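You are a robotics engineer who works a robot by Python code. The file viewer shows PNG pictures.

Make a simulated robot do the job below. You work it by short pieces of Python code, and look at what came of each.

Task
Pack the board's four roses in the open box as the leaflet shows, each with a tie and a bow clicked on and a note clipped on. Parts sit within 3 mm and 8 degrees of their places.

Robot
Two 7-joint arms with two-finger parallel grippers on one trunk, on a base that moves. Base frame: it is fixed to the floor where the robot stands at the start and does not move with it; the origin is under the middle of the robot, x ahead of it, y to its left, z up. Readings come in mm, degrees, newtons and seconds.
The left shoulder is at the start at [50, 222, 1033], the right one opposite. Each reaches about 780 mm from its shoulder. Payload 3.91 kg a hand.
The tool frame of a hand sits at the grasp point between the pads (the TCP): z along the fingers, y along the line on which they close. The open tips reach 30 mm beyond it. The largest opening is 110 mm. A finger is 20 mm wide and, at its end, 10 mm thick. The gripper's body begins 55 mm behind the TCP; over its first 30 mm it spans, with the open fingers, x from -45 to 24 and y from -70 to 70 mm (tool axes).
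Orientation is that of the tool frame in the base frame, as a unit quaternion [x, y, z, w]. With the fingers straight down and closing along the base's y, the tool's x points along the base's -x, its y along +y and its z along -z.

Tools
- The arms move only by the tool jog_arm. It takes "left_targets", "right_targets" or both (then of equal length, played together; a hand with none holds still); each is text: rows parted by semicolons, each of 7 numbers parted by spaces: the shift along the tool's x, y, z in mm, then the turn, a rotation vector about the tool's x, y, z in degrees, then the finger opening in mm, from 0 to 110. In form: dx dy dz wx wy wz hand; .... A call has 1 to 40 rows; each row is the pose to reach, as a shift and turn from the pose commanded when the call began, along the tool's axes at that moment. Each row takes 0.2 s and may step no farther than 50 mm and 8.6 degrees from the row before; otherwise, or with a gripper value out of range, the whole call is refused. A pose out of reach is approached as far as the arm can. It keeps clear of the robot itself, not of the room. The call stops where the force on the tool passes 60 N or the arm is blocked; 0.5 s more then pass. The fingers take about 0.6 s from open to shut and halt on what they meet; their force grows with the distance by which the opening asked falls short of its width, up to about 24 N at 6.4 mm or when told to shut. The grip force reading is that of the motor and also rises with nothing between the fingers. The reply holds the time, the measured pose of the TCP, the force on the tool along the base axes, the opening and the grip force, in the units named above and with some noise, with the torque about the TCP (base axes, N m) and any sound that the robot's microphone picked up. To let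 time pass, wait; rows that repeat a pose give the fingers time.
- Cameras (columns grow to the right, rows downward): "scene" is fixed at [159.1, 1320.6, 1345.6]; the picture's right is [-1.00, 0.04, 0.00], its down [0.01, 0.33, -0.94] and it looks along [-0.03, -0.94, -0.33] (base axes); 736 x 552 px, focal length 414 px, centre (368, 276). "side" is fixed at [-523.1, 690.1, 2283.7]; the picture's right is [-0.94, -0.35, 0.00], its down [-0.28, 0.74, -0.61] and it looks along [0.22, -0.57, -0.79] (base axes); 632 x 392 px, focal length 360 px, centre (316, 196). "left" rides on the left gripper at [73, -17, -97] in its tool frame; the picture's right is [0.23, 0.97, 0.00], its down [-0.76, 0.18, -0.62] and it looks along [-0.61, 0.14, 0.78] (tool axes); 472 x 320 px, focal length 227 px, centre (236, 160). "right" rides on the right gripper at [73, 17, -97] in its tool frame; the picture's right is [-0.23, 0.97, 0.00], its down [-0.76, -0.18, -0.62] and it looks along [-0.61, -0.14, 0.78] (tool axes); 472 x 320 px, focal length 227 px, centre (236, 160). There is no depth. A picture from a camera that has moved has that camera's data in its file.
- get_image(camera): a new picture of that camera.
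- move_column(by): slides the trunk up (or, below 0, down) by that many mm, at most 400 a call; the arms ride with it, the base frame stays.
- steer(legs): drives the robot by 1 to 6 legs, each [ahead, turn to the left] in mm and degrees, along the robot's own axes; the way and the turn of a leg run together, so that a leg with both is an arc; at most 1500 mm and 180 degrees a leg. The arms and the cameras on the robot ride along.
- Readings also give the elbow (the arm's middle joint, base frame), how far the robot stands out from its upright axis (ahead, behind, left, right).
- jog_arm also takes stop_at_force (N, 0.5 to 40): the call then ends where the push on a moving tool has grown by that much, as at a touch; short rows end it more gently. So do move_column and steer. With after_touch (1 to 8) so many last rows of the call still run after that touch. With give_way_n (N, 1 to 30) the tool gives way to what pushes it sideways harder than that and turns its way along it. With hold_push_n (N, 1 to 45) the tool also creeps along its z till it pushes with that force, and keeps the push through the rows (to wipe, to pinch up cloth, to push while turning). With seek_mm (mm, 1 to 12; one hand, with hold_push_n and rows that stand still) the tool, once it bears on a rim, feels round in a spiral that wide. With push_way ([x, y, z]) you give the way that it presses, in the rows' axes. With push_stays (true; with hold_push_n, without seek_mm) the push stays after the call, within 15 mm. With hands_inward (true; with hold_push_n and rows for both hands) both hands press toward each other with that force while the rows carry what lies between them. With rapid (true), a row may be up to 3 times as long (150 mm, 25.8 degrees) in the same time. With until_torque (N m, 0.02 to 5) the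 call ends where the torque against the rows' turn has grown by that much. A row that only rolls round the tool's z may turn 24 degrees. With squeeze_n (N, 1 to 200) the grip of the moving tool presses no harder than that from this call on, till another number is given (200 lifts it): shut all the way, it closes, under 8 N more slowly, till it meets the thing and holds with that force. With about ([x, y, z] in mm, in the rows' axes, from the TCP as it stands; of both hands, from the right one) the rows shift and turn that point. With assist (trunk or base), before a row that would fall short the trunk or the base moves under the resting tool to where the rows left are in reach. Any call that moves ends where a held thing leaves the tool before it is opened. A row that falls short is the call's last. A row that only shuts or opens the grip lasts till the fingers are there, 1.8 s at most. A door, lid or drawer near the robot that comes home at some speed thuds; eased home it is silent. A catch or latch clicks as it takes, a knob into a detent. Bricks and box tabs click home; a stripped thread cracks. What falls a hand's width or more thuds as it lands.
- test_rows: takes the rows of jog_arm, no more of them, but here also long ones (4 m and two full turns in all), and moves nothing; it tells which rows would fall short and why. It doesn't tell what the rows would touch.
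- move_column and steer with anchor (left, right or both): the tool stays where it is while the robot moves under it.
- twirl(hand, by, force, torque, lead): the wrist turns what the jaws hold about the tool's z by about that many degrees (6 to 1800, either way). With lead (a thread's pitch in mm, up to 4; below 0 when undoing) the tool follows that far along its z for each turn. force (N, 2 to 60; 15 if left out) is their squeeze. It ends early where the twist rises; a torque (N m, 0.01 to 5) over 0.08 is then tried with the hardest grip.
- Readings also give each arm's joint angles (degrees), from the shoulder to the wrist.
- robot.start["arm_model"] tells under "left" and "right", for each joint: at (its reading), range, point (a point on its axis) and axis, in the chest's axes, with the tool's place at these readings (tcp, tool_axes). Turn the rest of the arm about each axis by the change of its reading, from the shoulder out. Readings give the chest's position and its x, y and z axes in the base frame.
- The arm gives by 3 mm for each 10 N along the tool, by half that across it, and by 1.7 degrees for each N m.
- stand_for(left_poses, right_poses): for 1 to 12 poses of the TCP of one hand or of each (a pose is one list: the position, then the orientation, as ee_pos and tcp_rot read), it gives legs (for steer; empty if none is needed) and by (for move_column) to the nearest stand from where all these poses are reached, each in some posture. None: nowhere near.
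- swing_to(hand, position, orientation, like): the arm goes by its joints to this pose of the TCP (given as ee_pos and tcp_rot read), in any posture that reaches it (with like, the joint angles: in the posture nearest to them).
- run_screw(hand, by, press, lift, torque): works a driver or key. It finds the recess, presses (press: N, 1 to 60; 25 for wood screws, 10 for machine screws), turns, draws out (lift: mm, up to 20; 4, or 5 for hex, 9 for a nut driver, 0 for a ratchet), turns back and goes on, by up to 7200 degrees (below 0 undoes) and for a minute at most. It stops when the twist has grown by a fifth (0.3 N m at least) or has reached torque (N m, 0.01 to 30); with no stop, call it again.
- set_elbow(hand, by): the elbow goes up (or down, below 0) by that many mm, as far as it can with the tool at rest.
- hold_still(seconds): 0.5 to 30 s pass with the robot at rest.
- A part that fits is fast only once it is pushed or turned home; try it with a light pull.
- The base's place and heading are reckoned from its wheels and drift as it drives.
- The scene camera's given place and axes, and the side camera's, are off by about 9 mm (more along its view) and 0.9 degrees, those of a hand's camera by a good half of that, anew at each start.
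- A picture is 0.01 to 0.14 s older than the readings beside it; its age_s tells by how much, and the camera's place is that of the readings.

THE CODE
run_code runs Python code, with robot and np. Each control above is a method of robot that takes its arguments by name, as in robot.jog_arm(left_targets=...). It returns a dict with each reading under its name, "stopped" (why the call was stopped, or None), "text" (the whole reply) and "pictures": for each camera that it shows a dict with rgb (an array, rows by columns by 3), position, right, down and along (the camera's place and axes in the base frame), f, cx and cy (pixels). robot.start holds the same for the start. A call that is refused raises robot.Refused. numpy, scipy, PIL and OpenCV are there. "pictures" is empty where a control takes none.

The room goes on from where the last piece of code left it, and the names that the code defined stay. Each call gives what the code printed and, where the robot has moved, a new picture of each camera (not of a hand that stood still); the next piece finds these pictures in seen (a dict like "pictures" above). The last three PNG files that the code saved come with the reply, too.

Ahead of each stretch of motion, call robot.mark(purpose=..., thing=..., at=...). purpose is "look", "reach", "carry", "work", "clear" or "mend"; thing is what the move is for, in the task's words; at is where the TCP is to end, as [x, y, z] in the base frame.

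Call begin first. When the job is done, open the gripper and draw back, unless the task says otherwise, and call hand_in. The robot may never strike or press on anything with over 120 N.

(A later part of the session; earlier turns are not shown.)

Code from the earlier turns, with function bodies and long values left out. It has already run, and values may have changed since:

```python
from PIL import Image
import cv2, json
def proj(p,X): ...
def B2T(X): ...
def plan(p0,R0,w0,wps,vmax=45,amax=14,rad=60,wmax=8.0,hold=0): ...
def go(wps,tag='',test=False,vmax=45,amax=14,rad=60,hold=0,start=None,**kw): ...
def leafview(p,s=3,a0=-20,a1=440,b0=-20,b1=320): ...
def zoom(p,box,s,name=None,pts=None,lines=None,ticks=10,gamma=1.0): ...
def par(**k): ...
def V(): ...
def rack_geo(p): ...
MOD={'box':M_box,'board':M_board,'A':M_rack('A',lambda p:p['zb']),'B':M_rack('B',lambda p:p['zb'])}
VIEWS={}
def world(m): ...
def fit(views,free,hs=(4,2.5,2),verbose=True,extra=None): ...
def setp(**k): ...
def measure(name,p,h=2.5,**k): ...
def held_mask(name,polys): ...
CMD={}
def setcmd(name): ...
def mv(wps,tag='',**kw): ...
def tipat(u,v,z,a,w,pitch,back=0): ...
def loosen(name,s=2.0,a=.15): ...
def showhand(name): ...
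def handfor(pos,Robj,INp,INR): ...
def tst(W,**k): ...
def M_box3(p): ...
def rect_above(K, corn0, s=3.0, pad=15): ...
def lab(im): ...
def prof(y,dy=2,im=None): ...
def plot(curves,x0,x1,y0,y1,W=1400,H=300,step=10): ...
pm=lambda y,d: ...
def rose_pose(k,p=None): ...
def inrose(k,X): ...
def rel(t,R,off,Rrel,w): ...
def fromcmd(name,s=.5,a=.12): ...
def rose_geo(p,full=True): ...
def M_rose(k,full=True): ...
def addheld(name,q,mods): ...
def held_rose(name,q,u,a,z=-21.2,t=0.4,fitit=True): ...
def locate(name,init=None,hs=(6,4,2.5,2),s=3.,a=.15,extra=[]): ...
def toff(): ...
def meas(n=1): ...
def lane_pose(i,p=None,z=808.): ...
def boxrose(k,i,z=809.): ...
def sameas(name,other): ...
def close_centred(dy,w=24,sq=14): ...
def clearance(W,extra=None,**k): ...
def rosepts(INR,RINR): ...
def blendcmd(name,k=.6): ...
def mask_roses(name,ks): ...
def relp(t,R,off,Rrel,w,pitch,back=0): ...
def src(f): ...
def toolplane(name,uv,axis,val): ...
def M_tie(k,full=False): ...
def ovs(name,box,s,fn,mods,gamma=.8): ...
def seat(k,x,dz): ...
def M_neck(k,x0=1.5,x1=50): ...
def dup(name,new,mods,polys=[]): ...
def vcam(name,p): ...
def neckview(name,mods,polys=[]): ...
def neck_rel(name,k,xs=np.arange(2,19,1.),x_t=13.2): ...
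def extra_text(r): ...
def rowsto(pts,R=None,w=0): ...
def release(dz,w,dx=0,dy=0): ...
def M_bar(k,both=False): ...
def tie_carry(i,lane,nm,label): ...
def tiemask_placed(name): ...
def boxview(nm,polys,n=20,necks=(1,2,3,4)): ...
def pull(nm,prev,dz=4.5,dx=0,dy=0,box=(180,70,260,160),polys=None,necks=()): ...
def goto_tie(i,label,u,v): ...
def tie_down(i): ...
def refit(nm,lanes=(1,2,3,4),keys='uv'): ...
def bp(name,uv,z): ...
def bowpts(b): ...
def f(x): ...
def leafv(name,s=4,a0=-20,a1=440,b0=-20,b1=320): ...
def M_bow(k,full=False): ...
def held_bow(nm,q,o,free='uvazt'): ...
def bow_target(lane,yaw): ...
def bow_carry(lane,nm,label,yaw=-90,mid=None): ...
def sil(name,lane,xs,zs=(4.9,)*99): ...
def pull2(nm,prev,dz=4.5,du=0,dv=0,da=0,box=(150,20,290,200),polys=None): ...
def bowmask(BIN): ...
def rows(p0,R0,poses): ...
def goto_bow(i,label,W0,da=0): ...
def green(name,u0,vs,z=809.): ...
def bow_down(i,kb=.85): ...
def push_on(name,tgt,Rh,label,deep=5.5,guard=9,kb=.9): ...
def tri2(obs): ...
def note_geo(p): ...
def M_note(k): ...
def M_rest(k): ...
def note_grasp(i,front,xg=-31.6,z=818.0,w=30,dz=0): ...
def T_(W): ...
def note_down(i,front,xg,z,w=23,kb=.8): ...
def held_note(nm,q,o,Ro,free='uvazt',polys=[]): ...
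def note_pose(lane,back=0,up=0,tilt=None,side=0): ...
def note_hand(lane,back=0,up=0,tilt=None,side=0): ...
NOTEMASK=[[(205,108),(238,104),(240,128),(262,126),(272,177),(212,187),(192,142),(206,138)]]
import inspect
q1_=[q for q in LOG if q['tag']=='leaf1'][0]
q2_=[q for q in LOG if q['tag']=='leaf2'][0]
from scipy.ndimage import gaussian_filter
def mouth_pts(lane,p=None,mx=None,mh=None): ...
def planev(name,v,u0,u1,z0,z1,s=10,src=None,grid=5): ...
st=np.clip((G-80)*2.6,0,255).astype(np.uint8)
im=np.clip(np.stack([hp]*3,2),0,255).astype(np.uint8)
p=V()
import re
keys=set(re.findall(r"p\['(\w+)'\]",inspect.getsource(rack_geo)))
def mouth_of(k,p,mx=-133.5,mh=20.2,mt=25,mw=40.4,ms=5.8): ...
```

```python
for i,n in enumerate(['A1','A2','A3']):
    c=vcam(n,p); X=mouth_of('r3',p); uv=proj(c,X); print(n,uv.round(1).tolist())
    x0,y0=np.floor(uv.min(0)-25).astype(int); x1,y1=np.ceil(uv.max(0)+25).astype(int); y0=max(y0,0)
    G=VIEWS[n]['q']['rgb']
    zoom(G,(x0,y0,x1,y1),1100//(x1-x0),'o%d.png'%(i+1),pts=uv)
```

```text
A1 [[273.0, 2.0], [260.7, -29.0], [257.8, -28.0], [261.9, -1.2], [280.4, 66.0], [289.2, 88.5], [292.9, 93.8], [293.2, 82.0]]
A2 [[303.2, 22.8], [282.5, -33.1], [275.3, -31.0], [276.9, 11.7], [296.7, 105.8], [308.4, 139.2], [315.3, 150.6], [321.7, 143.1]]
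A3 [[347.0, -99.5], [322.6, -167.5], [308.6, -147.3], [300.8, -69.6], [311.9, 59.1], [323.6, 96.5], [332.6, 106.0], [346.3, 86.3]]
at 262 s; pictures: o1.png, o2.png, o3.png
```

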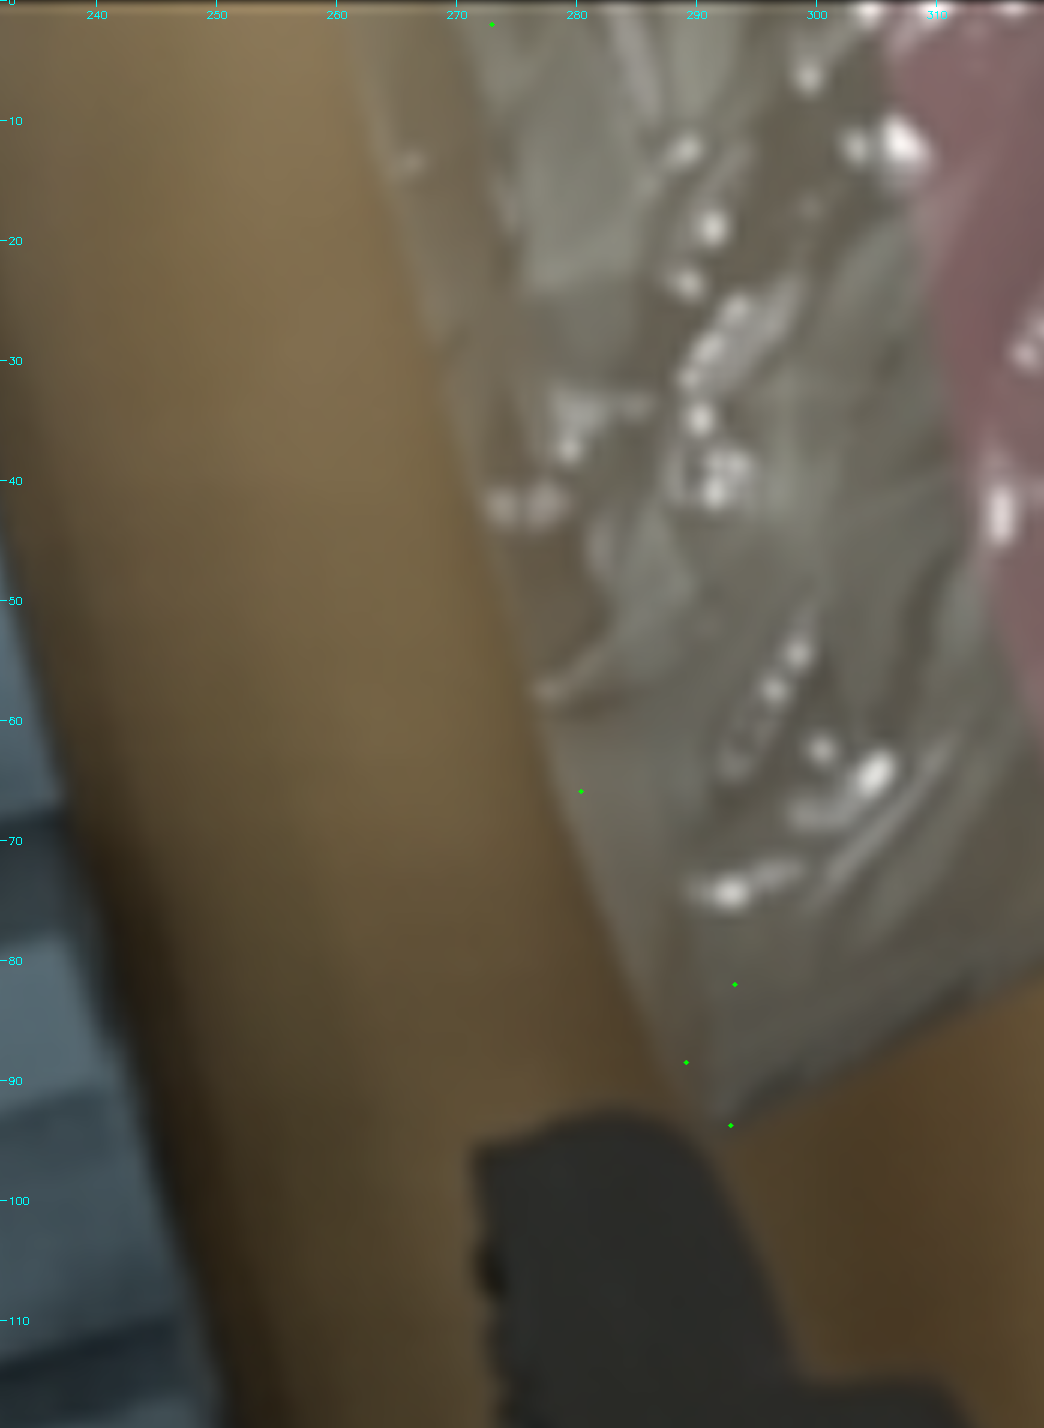

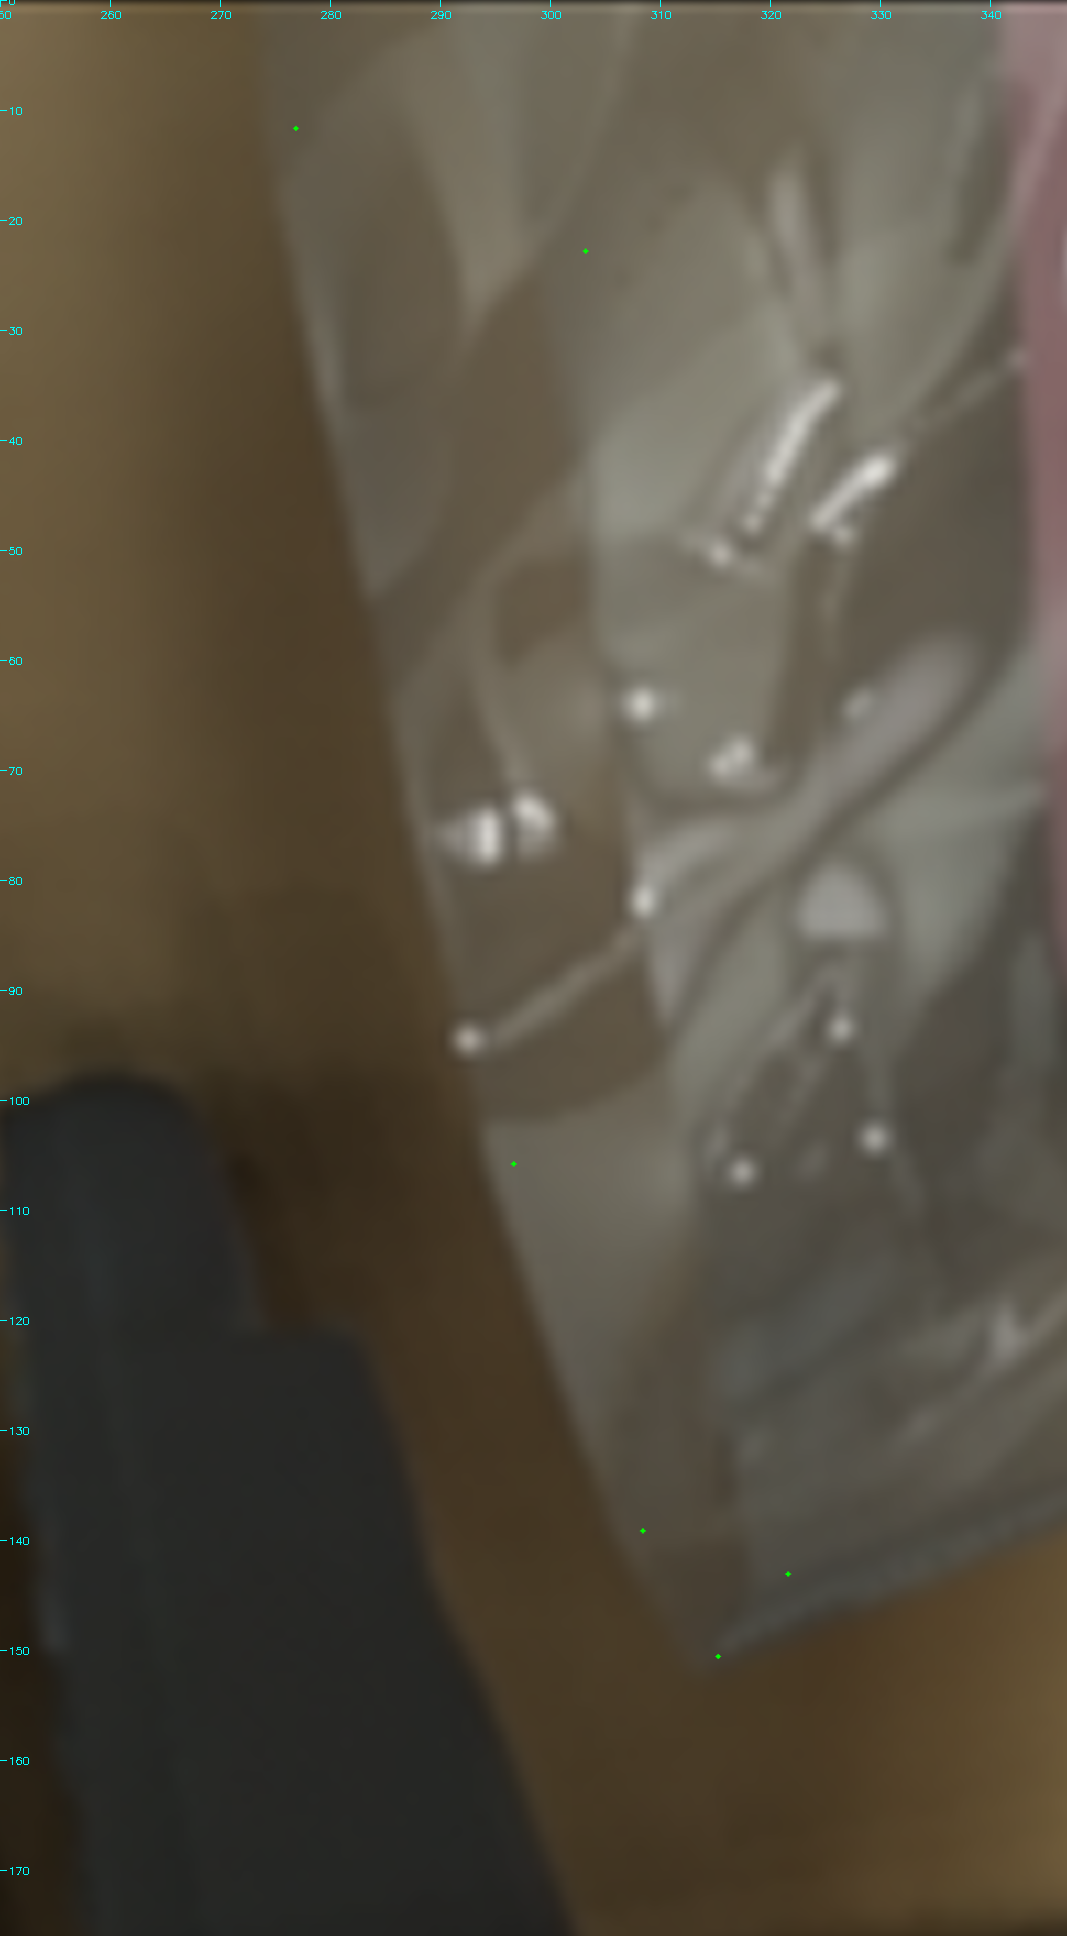

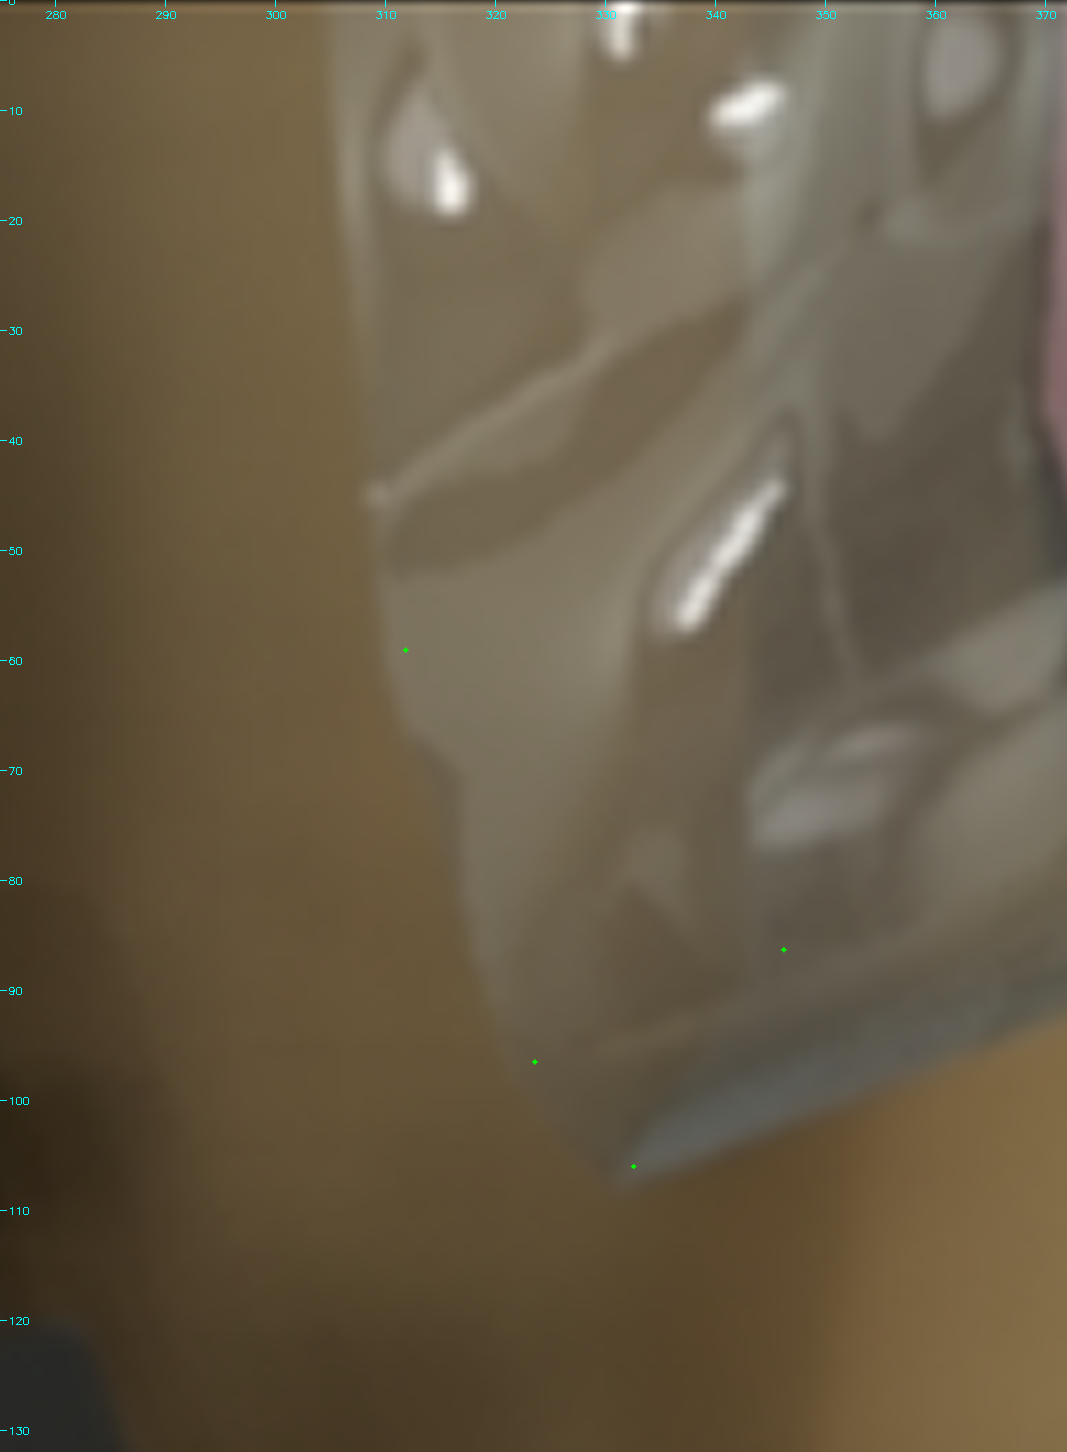

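```python
Image.fromarray(planev('m3h',-456.8+134.3,130,200,775,850,11,st)).save('o1.png')
Image.fromarray(planev('m3h',-456.8+134.3,130,200,775,850,11,im)).save('o2.png')
print(world(MOD['G'](p))[2], p['hb'], p['hn'])
print({k:round(v,2) for k,v in p.items() if k.startswith('q')})
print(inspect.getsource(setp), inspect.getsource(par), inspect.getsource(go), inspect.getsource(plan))
```

```text
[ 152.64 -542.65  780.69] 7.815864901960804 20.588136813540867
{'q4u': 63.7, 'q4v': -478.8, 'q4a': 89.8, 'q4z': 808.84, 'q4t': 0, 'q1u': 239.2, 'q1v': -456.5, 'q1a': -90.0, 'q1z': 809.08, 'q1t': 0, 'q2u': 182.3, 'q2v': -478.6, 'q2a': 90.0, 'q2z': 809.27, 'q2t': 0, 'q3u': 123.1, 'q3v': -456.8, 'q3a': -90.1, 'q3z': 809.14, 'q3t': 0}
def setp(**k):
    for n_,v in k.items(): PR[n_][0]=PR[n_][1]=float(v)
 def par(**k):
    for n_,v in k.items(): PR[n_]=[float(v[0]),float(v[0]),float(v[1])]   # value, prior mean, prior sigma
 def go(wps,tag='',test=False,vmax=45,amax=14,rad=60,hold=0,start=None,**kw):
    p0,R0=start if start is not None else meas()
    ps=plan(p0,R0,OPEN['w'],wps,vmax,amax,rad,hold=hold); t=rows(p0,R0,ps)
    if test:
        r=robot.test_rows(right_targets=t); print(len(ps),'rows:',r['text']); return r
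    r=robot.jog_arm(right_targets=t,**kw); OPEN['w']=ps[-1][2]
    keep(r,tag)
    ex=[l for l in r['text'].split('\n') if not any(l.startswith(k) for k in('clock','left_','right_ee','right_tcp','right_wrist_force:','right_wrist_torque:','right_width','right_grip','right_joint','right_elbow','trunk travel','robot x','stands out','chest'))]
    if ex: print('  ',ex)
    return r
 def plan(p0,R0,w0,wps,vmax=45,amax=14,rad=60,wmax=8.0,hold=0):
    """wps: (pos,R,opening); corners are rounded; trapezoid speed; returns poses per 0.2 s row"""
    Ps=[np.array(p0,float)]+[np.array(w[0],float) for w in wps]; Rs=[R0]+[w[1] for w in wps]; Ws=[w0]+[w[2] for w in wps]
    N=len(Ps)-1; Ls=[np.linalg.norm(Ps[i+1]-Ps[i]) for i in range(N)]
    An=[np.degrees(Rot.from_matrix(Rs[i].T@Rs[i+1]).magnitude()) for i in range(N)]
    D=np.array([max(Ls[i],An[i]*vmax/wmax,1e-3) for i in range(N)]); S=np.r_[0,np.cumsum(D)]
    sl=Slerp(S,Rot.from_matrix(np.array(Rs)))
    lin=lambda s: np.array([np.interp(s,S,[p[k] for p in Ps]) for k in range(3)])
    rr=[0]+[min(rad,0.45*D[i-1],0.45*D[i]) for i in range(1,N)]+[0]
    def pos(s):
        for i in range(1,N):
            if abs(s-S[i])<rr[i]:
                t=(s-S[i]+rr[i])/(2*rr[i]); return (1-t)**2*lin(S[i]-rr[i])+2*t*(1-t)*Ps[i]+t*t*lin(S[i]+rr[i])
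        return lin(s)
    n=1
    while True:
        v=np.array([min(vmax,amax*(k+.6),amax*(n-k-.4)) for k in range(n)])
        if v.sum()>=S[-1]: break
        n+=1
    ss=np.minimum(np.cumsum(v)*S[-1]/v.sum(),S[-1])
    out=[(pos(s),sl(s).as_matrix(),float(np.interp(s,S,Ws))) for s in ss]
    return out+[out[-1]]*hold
at 262 s; pictures: o1.png, o2.png
```

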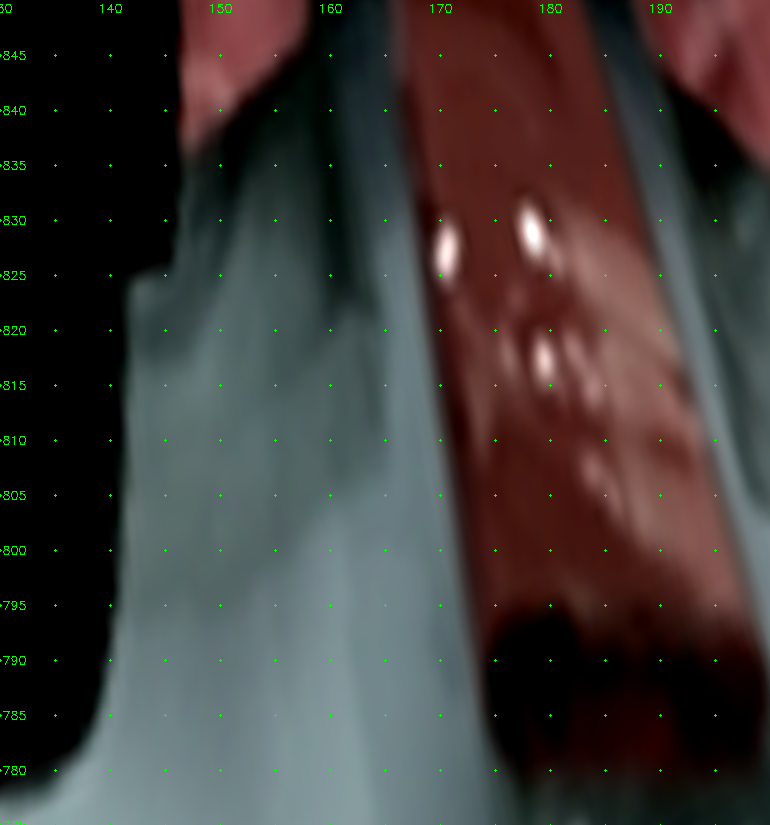

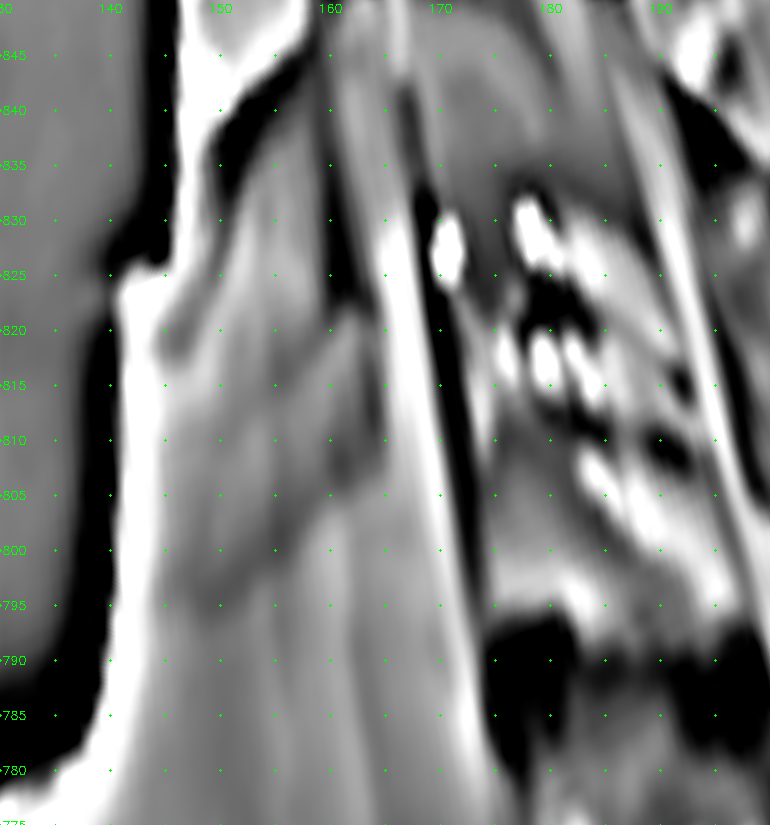

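```python
ovs('m3h',(270,40,350,200),7,'o1.png',['q2','J','box'],gamma=.9)
ovs('m3h',(60,60,230,220),6,'o2.png',['q4','J','box'],gamma=.9)
ovs('m3h',(330,0,472,200),6,'o3.png',['J','box'],gamma=.9)
```

```text
at 262 s; pictures: o1.png, o2.png, o3.png
```

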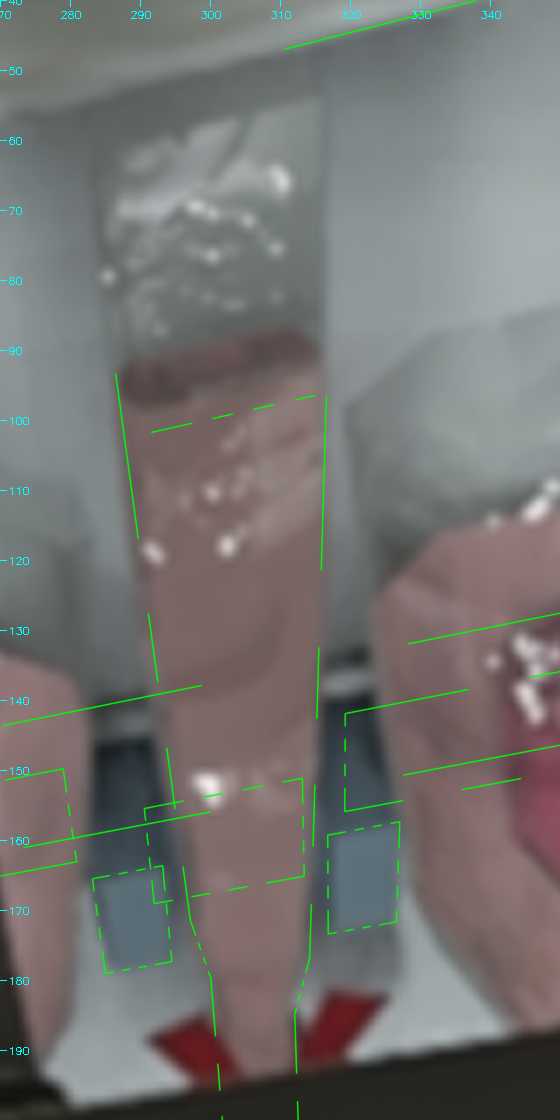

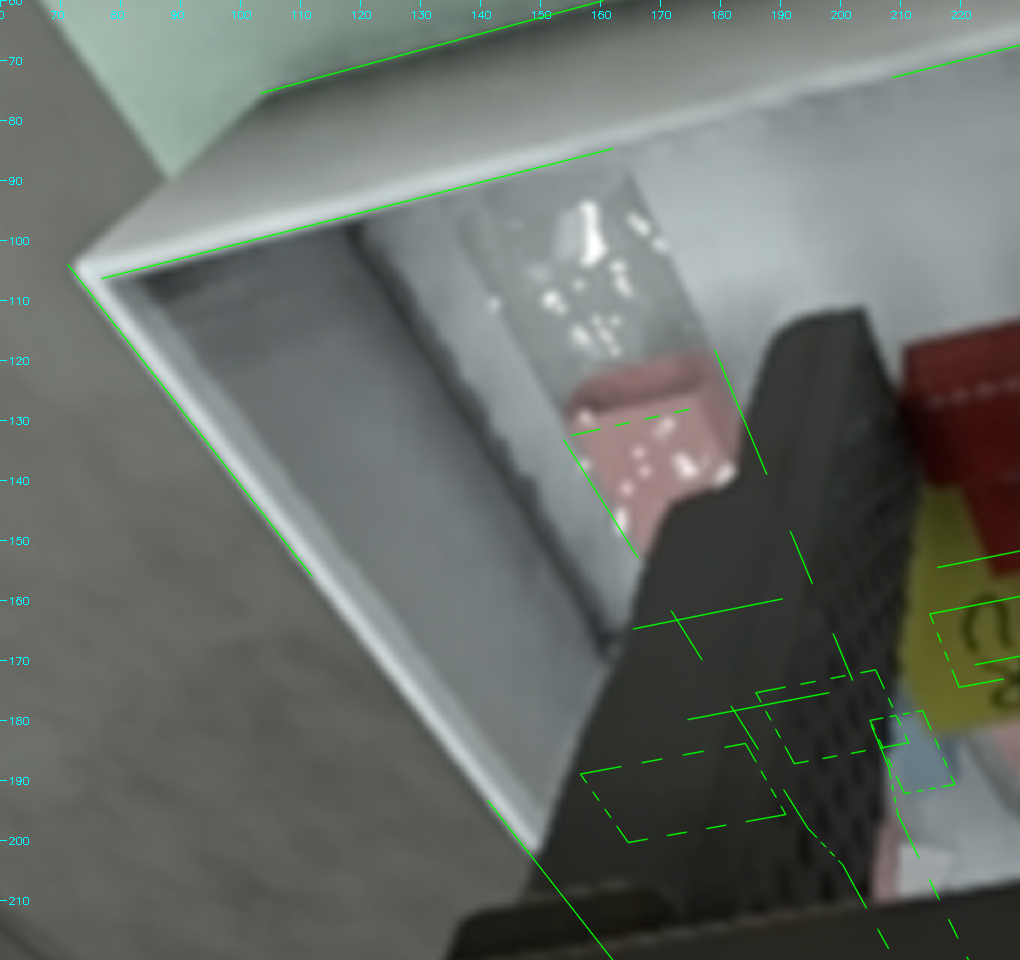

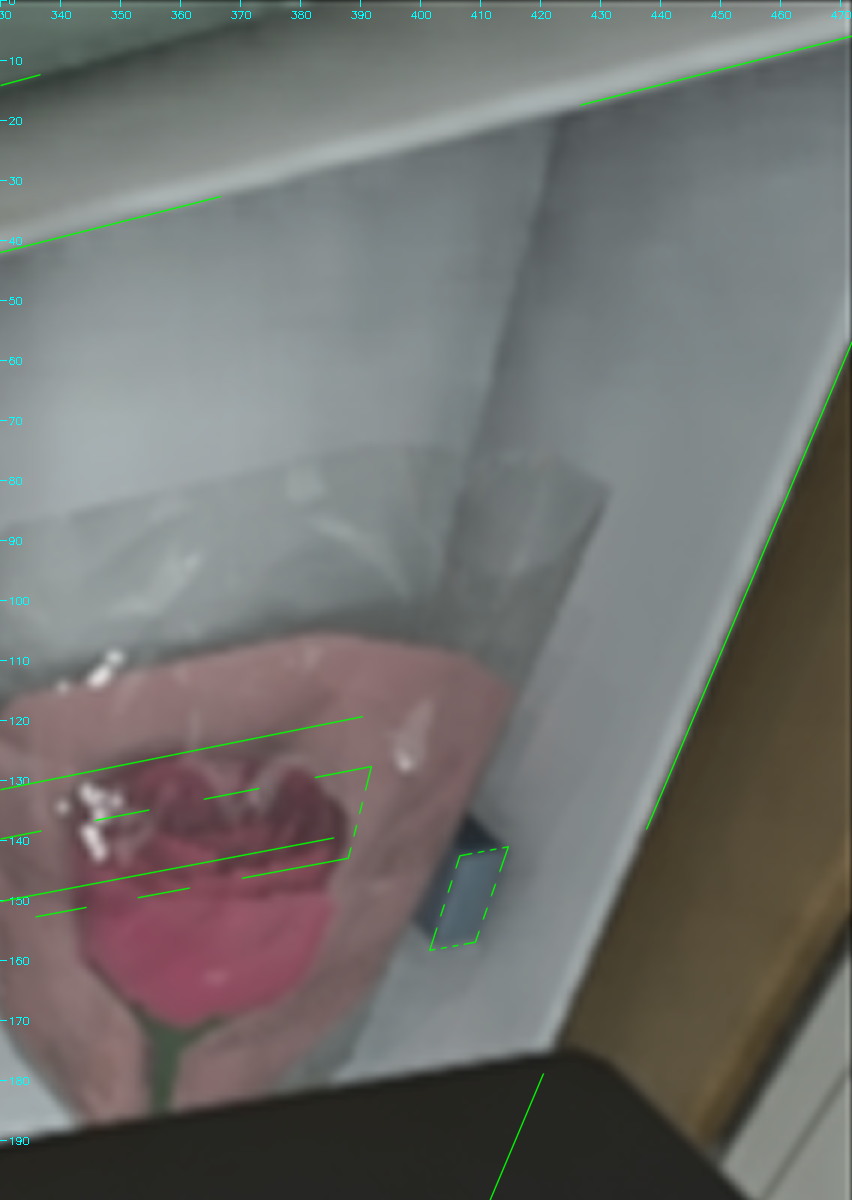

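```python
print(bp('m3h',[(288,62),(316,54.5),(293,60.5),(306,57)],818))
print(bp('m3h',[(290,98),(312,92.3)],817))
print(bp('m3h',[(158,129.3),(176,125)],817))
print(bp('m3h',[(290,92.5),(312,87)],801.2))
print(bp('m3h',[(158,123),(176,118.5)],801.2))
a=zoom(st,(270,40,340,110),10,None); b=zoom(st,(125,75,195,145),10,None); Image.fromarray(np.hstack([a,b])).save('o1.png')
a=zoom(im,(270,40,340,110),10,None); b=zoom(im,(125,75,195,145),10,None); Image.fromarray(np.hstack([a,b])).save('o2.png')
```

```text
[[ 172.9  -281.29  818.  ]
 [ 192.21 -280.97  818.  ]
 [ 176.41 -281.12  818.  ]
 [ 185.4  -280.96  818.  ]]
[[ 172.15 -309.54  817.  ]
 [ 189.17 -308.98  817.  ]]
[[  59.23 -310.54  817.  ]
 [  75.83 -310.37  817.  ]]
[[ 175.04 -312.93  801.2 ]
 [ 193.36 -312.58  801.2 ]]
[[  54.06 -312.77  801.2 ]
 [  71.91 -312.47  801.2 ]]
at 262 s; pictures: o1.png, o2.png
```

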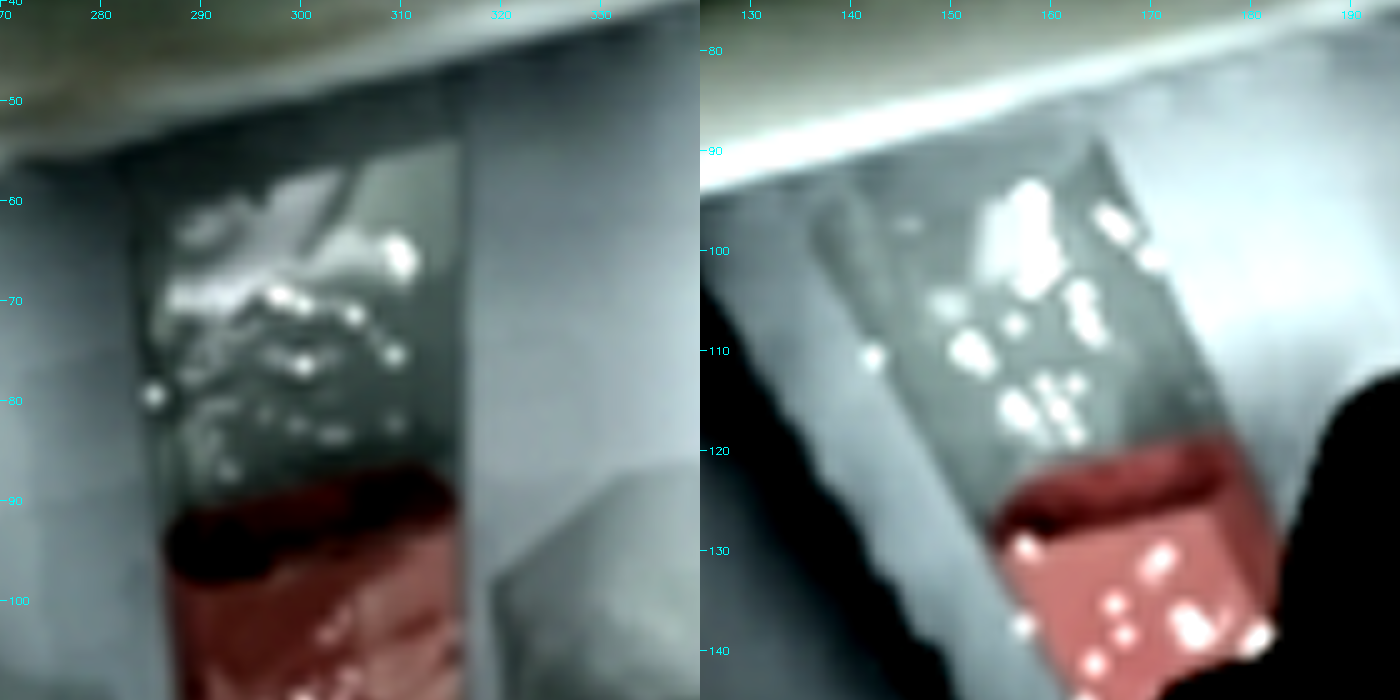

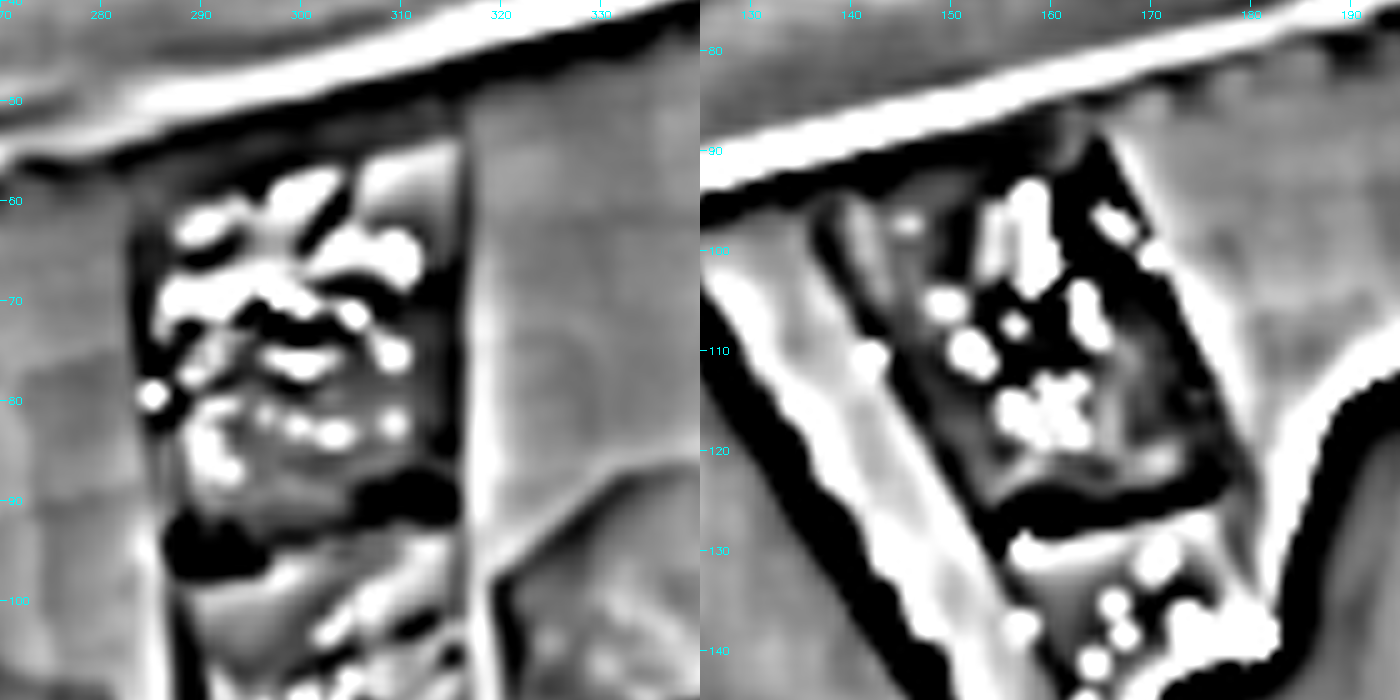

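```python
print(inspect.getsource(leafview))
names=[k for k in globals() if 'leaf' in k.lower() or k.startswith('LF')]; print(names)
im_=leafview(q2_,3,-20,440,-20,320) 
print(type(im_), getattr(im_,'shape',None))
Image.fromarray(im_).save('o1.png')
```

```text
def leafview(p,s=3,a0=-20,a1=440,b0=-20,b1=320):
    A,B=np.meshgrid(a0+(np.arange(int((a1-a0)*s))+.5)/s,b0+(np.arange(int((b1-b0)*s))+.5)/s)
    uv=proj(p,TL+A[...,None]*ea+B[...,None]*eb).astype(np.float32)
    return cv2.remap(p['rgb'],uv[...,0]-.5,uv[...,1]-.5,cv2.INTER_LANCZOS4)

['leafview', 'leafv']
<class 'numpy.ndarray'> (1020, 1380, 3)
at 262 s; pictures: o1.png
```

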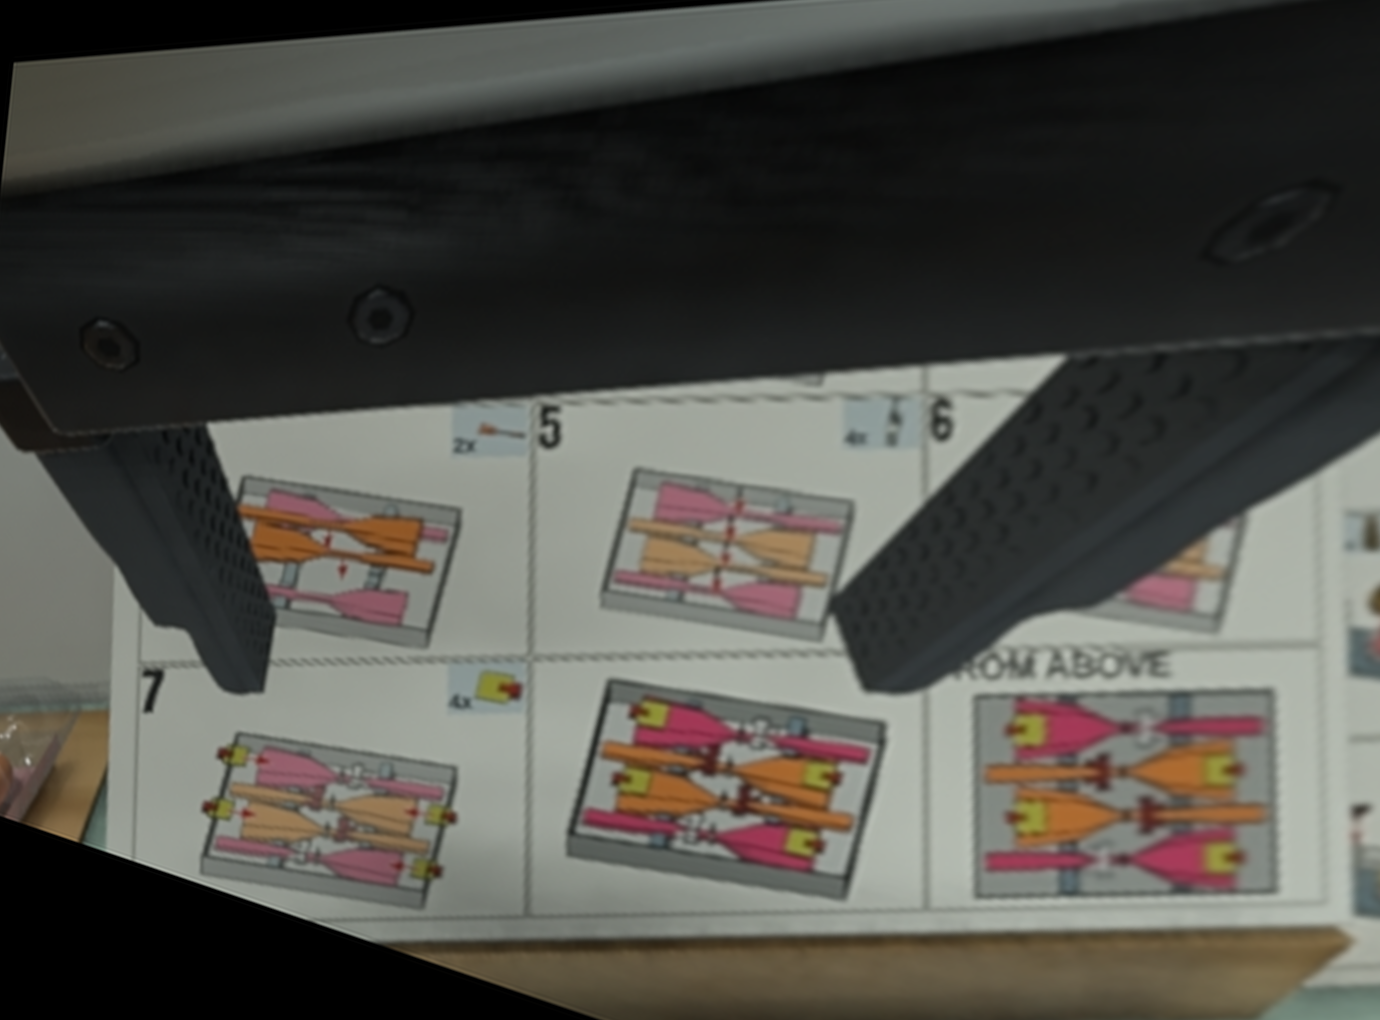

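```python
A=leafview(q2_,12,298,412,203,285); B=leafview(q1_,12,298,412,203,285)
Image.fromarray(np.clip(A*1.4,0,255).astype(np.uint8)).save('o1.png'); Image.fromarray(np.clip(B*1.4,0,255).astype(np.uint8)).save('o2.png')
print({k:round(v,2) for k,v in p.items() if k[0]=='b' and not k[1].isdigit()})
```

```text
{'bu': 151.64, 'bv': -467.85, 'ba': -0.13, 'bL': 199.88, 'bW': 134.93, 'bt': 2.58, 'bw': 5.6, 'bl': 12.25, 'bh': 13.01}
at 262 s; pictures: o1.png, o2.png
```

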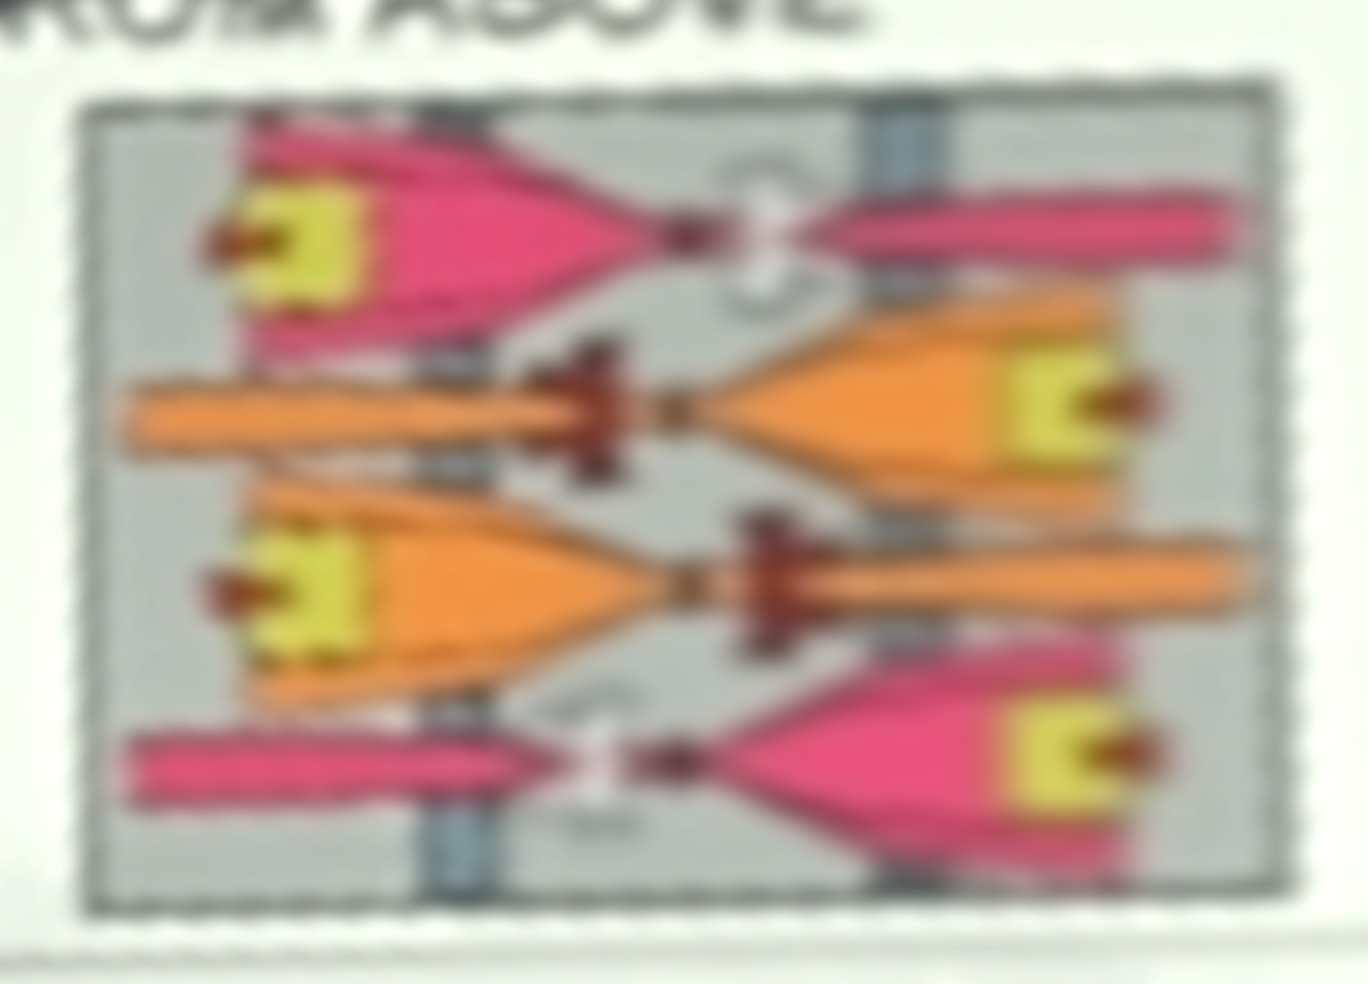

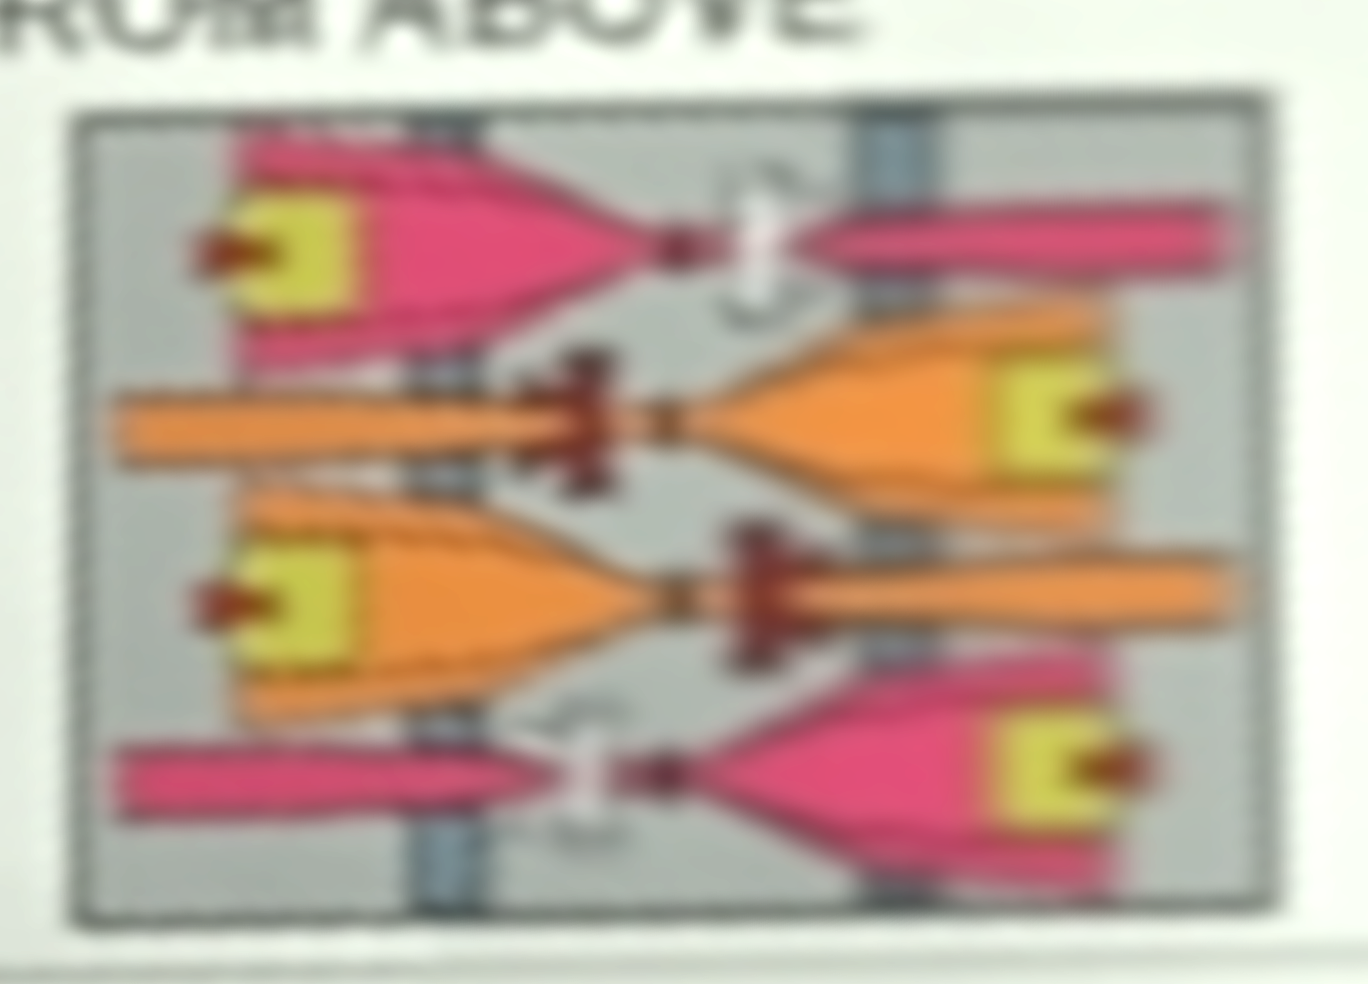

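```python
def prof(im,y0,y1,slope):
    H,W=im.shape[:2]; xs=np.arange(W); out=[]
    for y in range(y0,y1):
        yy=(y+slope*(xs-671)).astype(np.float32); out.append(cv2.remap(im.astype(np.float32),xs[None].astype(np.float32),yy[None],cv2.INTER_LINEAR)[0])
    return np.mean(out,0)
def cen(v,a,b):
    s=v[a:b]; w=np.clip(s-(s.max()+np.median(np.r_[s[:5],s[-5:]]))/2,0,None); return a+w@np.arange(b-a)/w.sum()
def edge(v,a,b):
    g=np.abs(np.gradient(gaussian_filter(v,3)))[a:b]; w=np.clip(g-g.max()*.5,0,None); return a+w@np.arange(b-a)/w.sum()
for im_,dy,dx in((B,0,0),(A,-12,9)):
    res=[]
    for yc,sg in((247,-1),(424,1),(598,-1),(776,1)):
        yc+=dy; P=prof(im_,yc-12,yc+12,-.018); L=P.mean(1)
        wl,wr=cen(-L,50+dx,112+dx),cen(-L,1245+dx,1300+dx); c0=(wl+wr)/2; sc=397.2/(wr-wl)
        Pc=(prof(im_,yc-50,yc-32,-.018)+prof(im_,yc+32,yc+50,-.018))/2; Y=Pc[:,1]
        if sg<0:
            fe=edge(P[:,2],1200+dx,1248+dx)-c0; cf=c0-edge(Y,330+dx,390+dx); cr=c0-edge(Pc[:,2],210+dx,270+dx); be=c0-edge(P[:,1],165+dx,215+dx); tg=c0-edge(P[:,1],255+dx,305+dx)
        else:
            fe=c0-edge(P[:,2],98+dx,145+dx); cf=edge(Y,960+dx,1020+dx)-c0; cr=edge(Pc[:,2],1085+dx,1145+dx)-c0; be=edge(P[:,1],1125+dx,1180+dx)-c0; tg=edge(P[:,1],1040+dx,1095+dx)-c0
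        res.append(np.array([fe,cf,cr,be,tg])*sc); print(round(wr-wl,1),res[-1].round(1))
    print('film end, card front, card rear, block rear, tongue',np.mean(res,0).round(1))
    L=(prof(im_,130+dy,165+dy,-.018)).mean(1); a=cen(-L,840+dx,960+dx); wl,wr=cen(-L,50+dx,112+dx),cen(-L,1235+dx,1300+dx); r1=(a-(wl+wr)/2)*397.2/(wr-wl)
    L=(prof(im_,850+dy,890+dy,-.018)).mean(1); a=cen(-L,390+dx,510+dx); wl,wr=cen(-L,50+dx,112+dx),cen(-L,1245+dx,1305+dx); r2=(a-(wl+wr)/2)*397.2/(wr-wl); print('racks',r1,r2)
```

```text
1168.2 [186.1 107.7 152.9 161.  133.3]
1167.2 [190.1 113.5 154.8 161.3 134.3]
1171.0 [186.3 110.3 153.  160.9 133.1]
1171.7 [189.6 108.4 154.6 161.3 134.4]
film end, card front, card rear, block rear, tongue [188.  110.  153.8 161.1 133.8]
racks 76.64029390665247 -75.75674171837714
1167.1 [186.2 108.5 152.4 161.8 133.2]
1166.4 [190.3 113.2 154.2 161.6 133.7]
1170.0 [187.1 110.3 152.5 160.8 133.5]
1170.7 [188.4 108.8 154.5 162.1 135. ]
film end, card front, card rear, block rear, tongue [188.  110.2 153.4 161.6 133.8]
racks 76.03369830181617 -76.39695115374577
at 262 s; pictures: none, as the robot has not moved
```

```python
setp(mh=20.1,mslope=0,mt=25,ms=5.8,q3v=-459.2,q3u=123.3,q3a=-89.6,q1v=-457.9,q2v=-477.4,q4v=-478.0)
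W=[note_hand(3,19.5,4,-2)]
print(B2T(W[0][0]), B2T(CMD['p'])); T_(W)
robot.mark(purpose='carry',thing='first note',at=[float(x) for x in W[0][0]])
r=mv(W,'low',vmax=12,amax=6,stop_at_force=4)
q=boxview('m3l',NOTEMASK,30); fit(['m3l'],['m3l_.'],hs=(4,2.5,1.8,1.5)); showhand('m3l')
zoom(q,(0,0,472,320),2.6,'o1.png',gamma=.8,ticks=20)
```

```text
[ 122.59 -289.29  863.44] [ 123.87 -287.06  896.63]
1 every row is in reach
low | stopped: None | t 263.5
  R [565.2, -200.8, 863.4] [0.647, 0.76, -0.035, 0.049] F [-0.7, 0.4, -0.6] T [-0.02, 0.0, 0.02] w 14.9 g 23.9 q [69.9, 105.2, -95.9, 126.9, -106.1, 72.2, -33.3]
   ["right joints allow a turn about the tool's z of: [200.0, -140.0]", 'stops so far: 1']
   at u,v,z [ 122.76 -287.91  863.18] yaw -89.96 pitch 6.86 roll 0.50

  m3l 204 med|e| 0.10 [-0.37 -0.42  0.22  0.09  0.01 -0.03]
m3l hand [ 122.33 -288.27  863.4 ] yaw -89.99 pitch 6.78 roll 0.50  cmd [ 122.59 -289.29  863.44]
at 263 s; pictures: scene, right, side, o1.png
```

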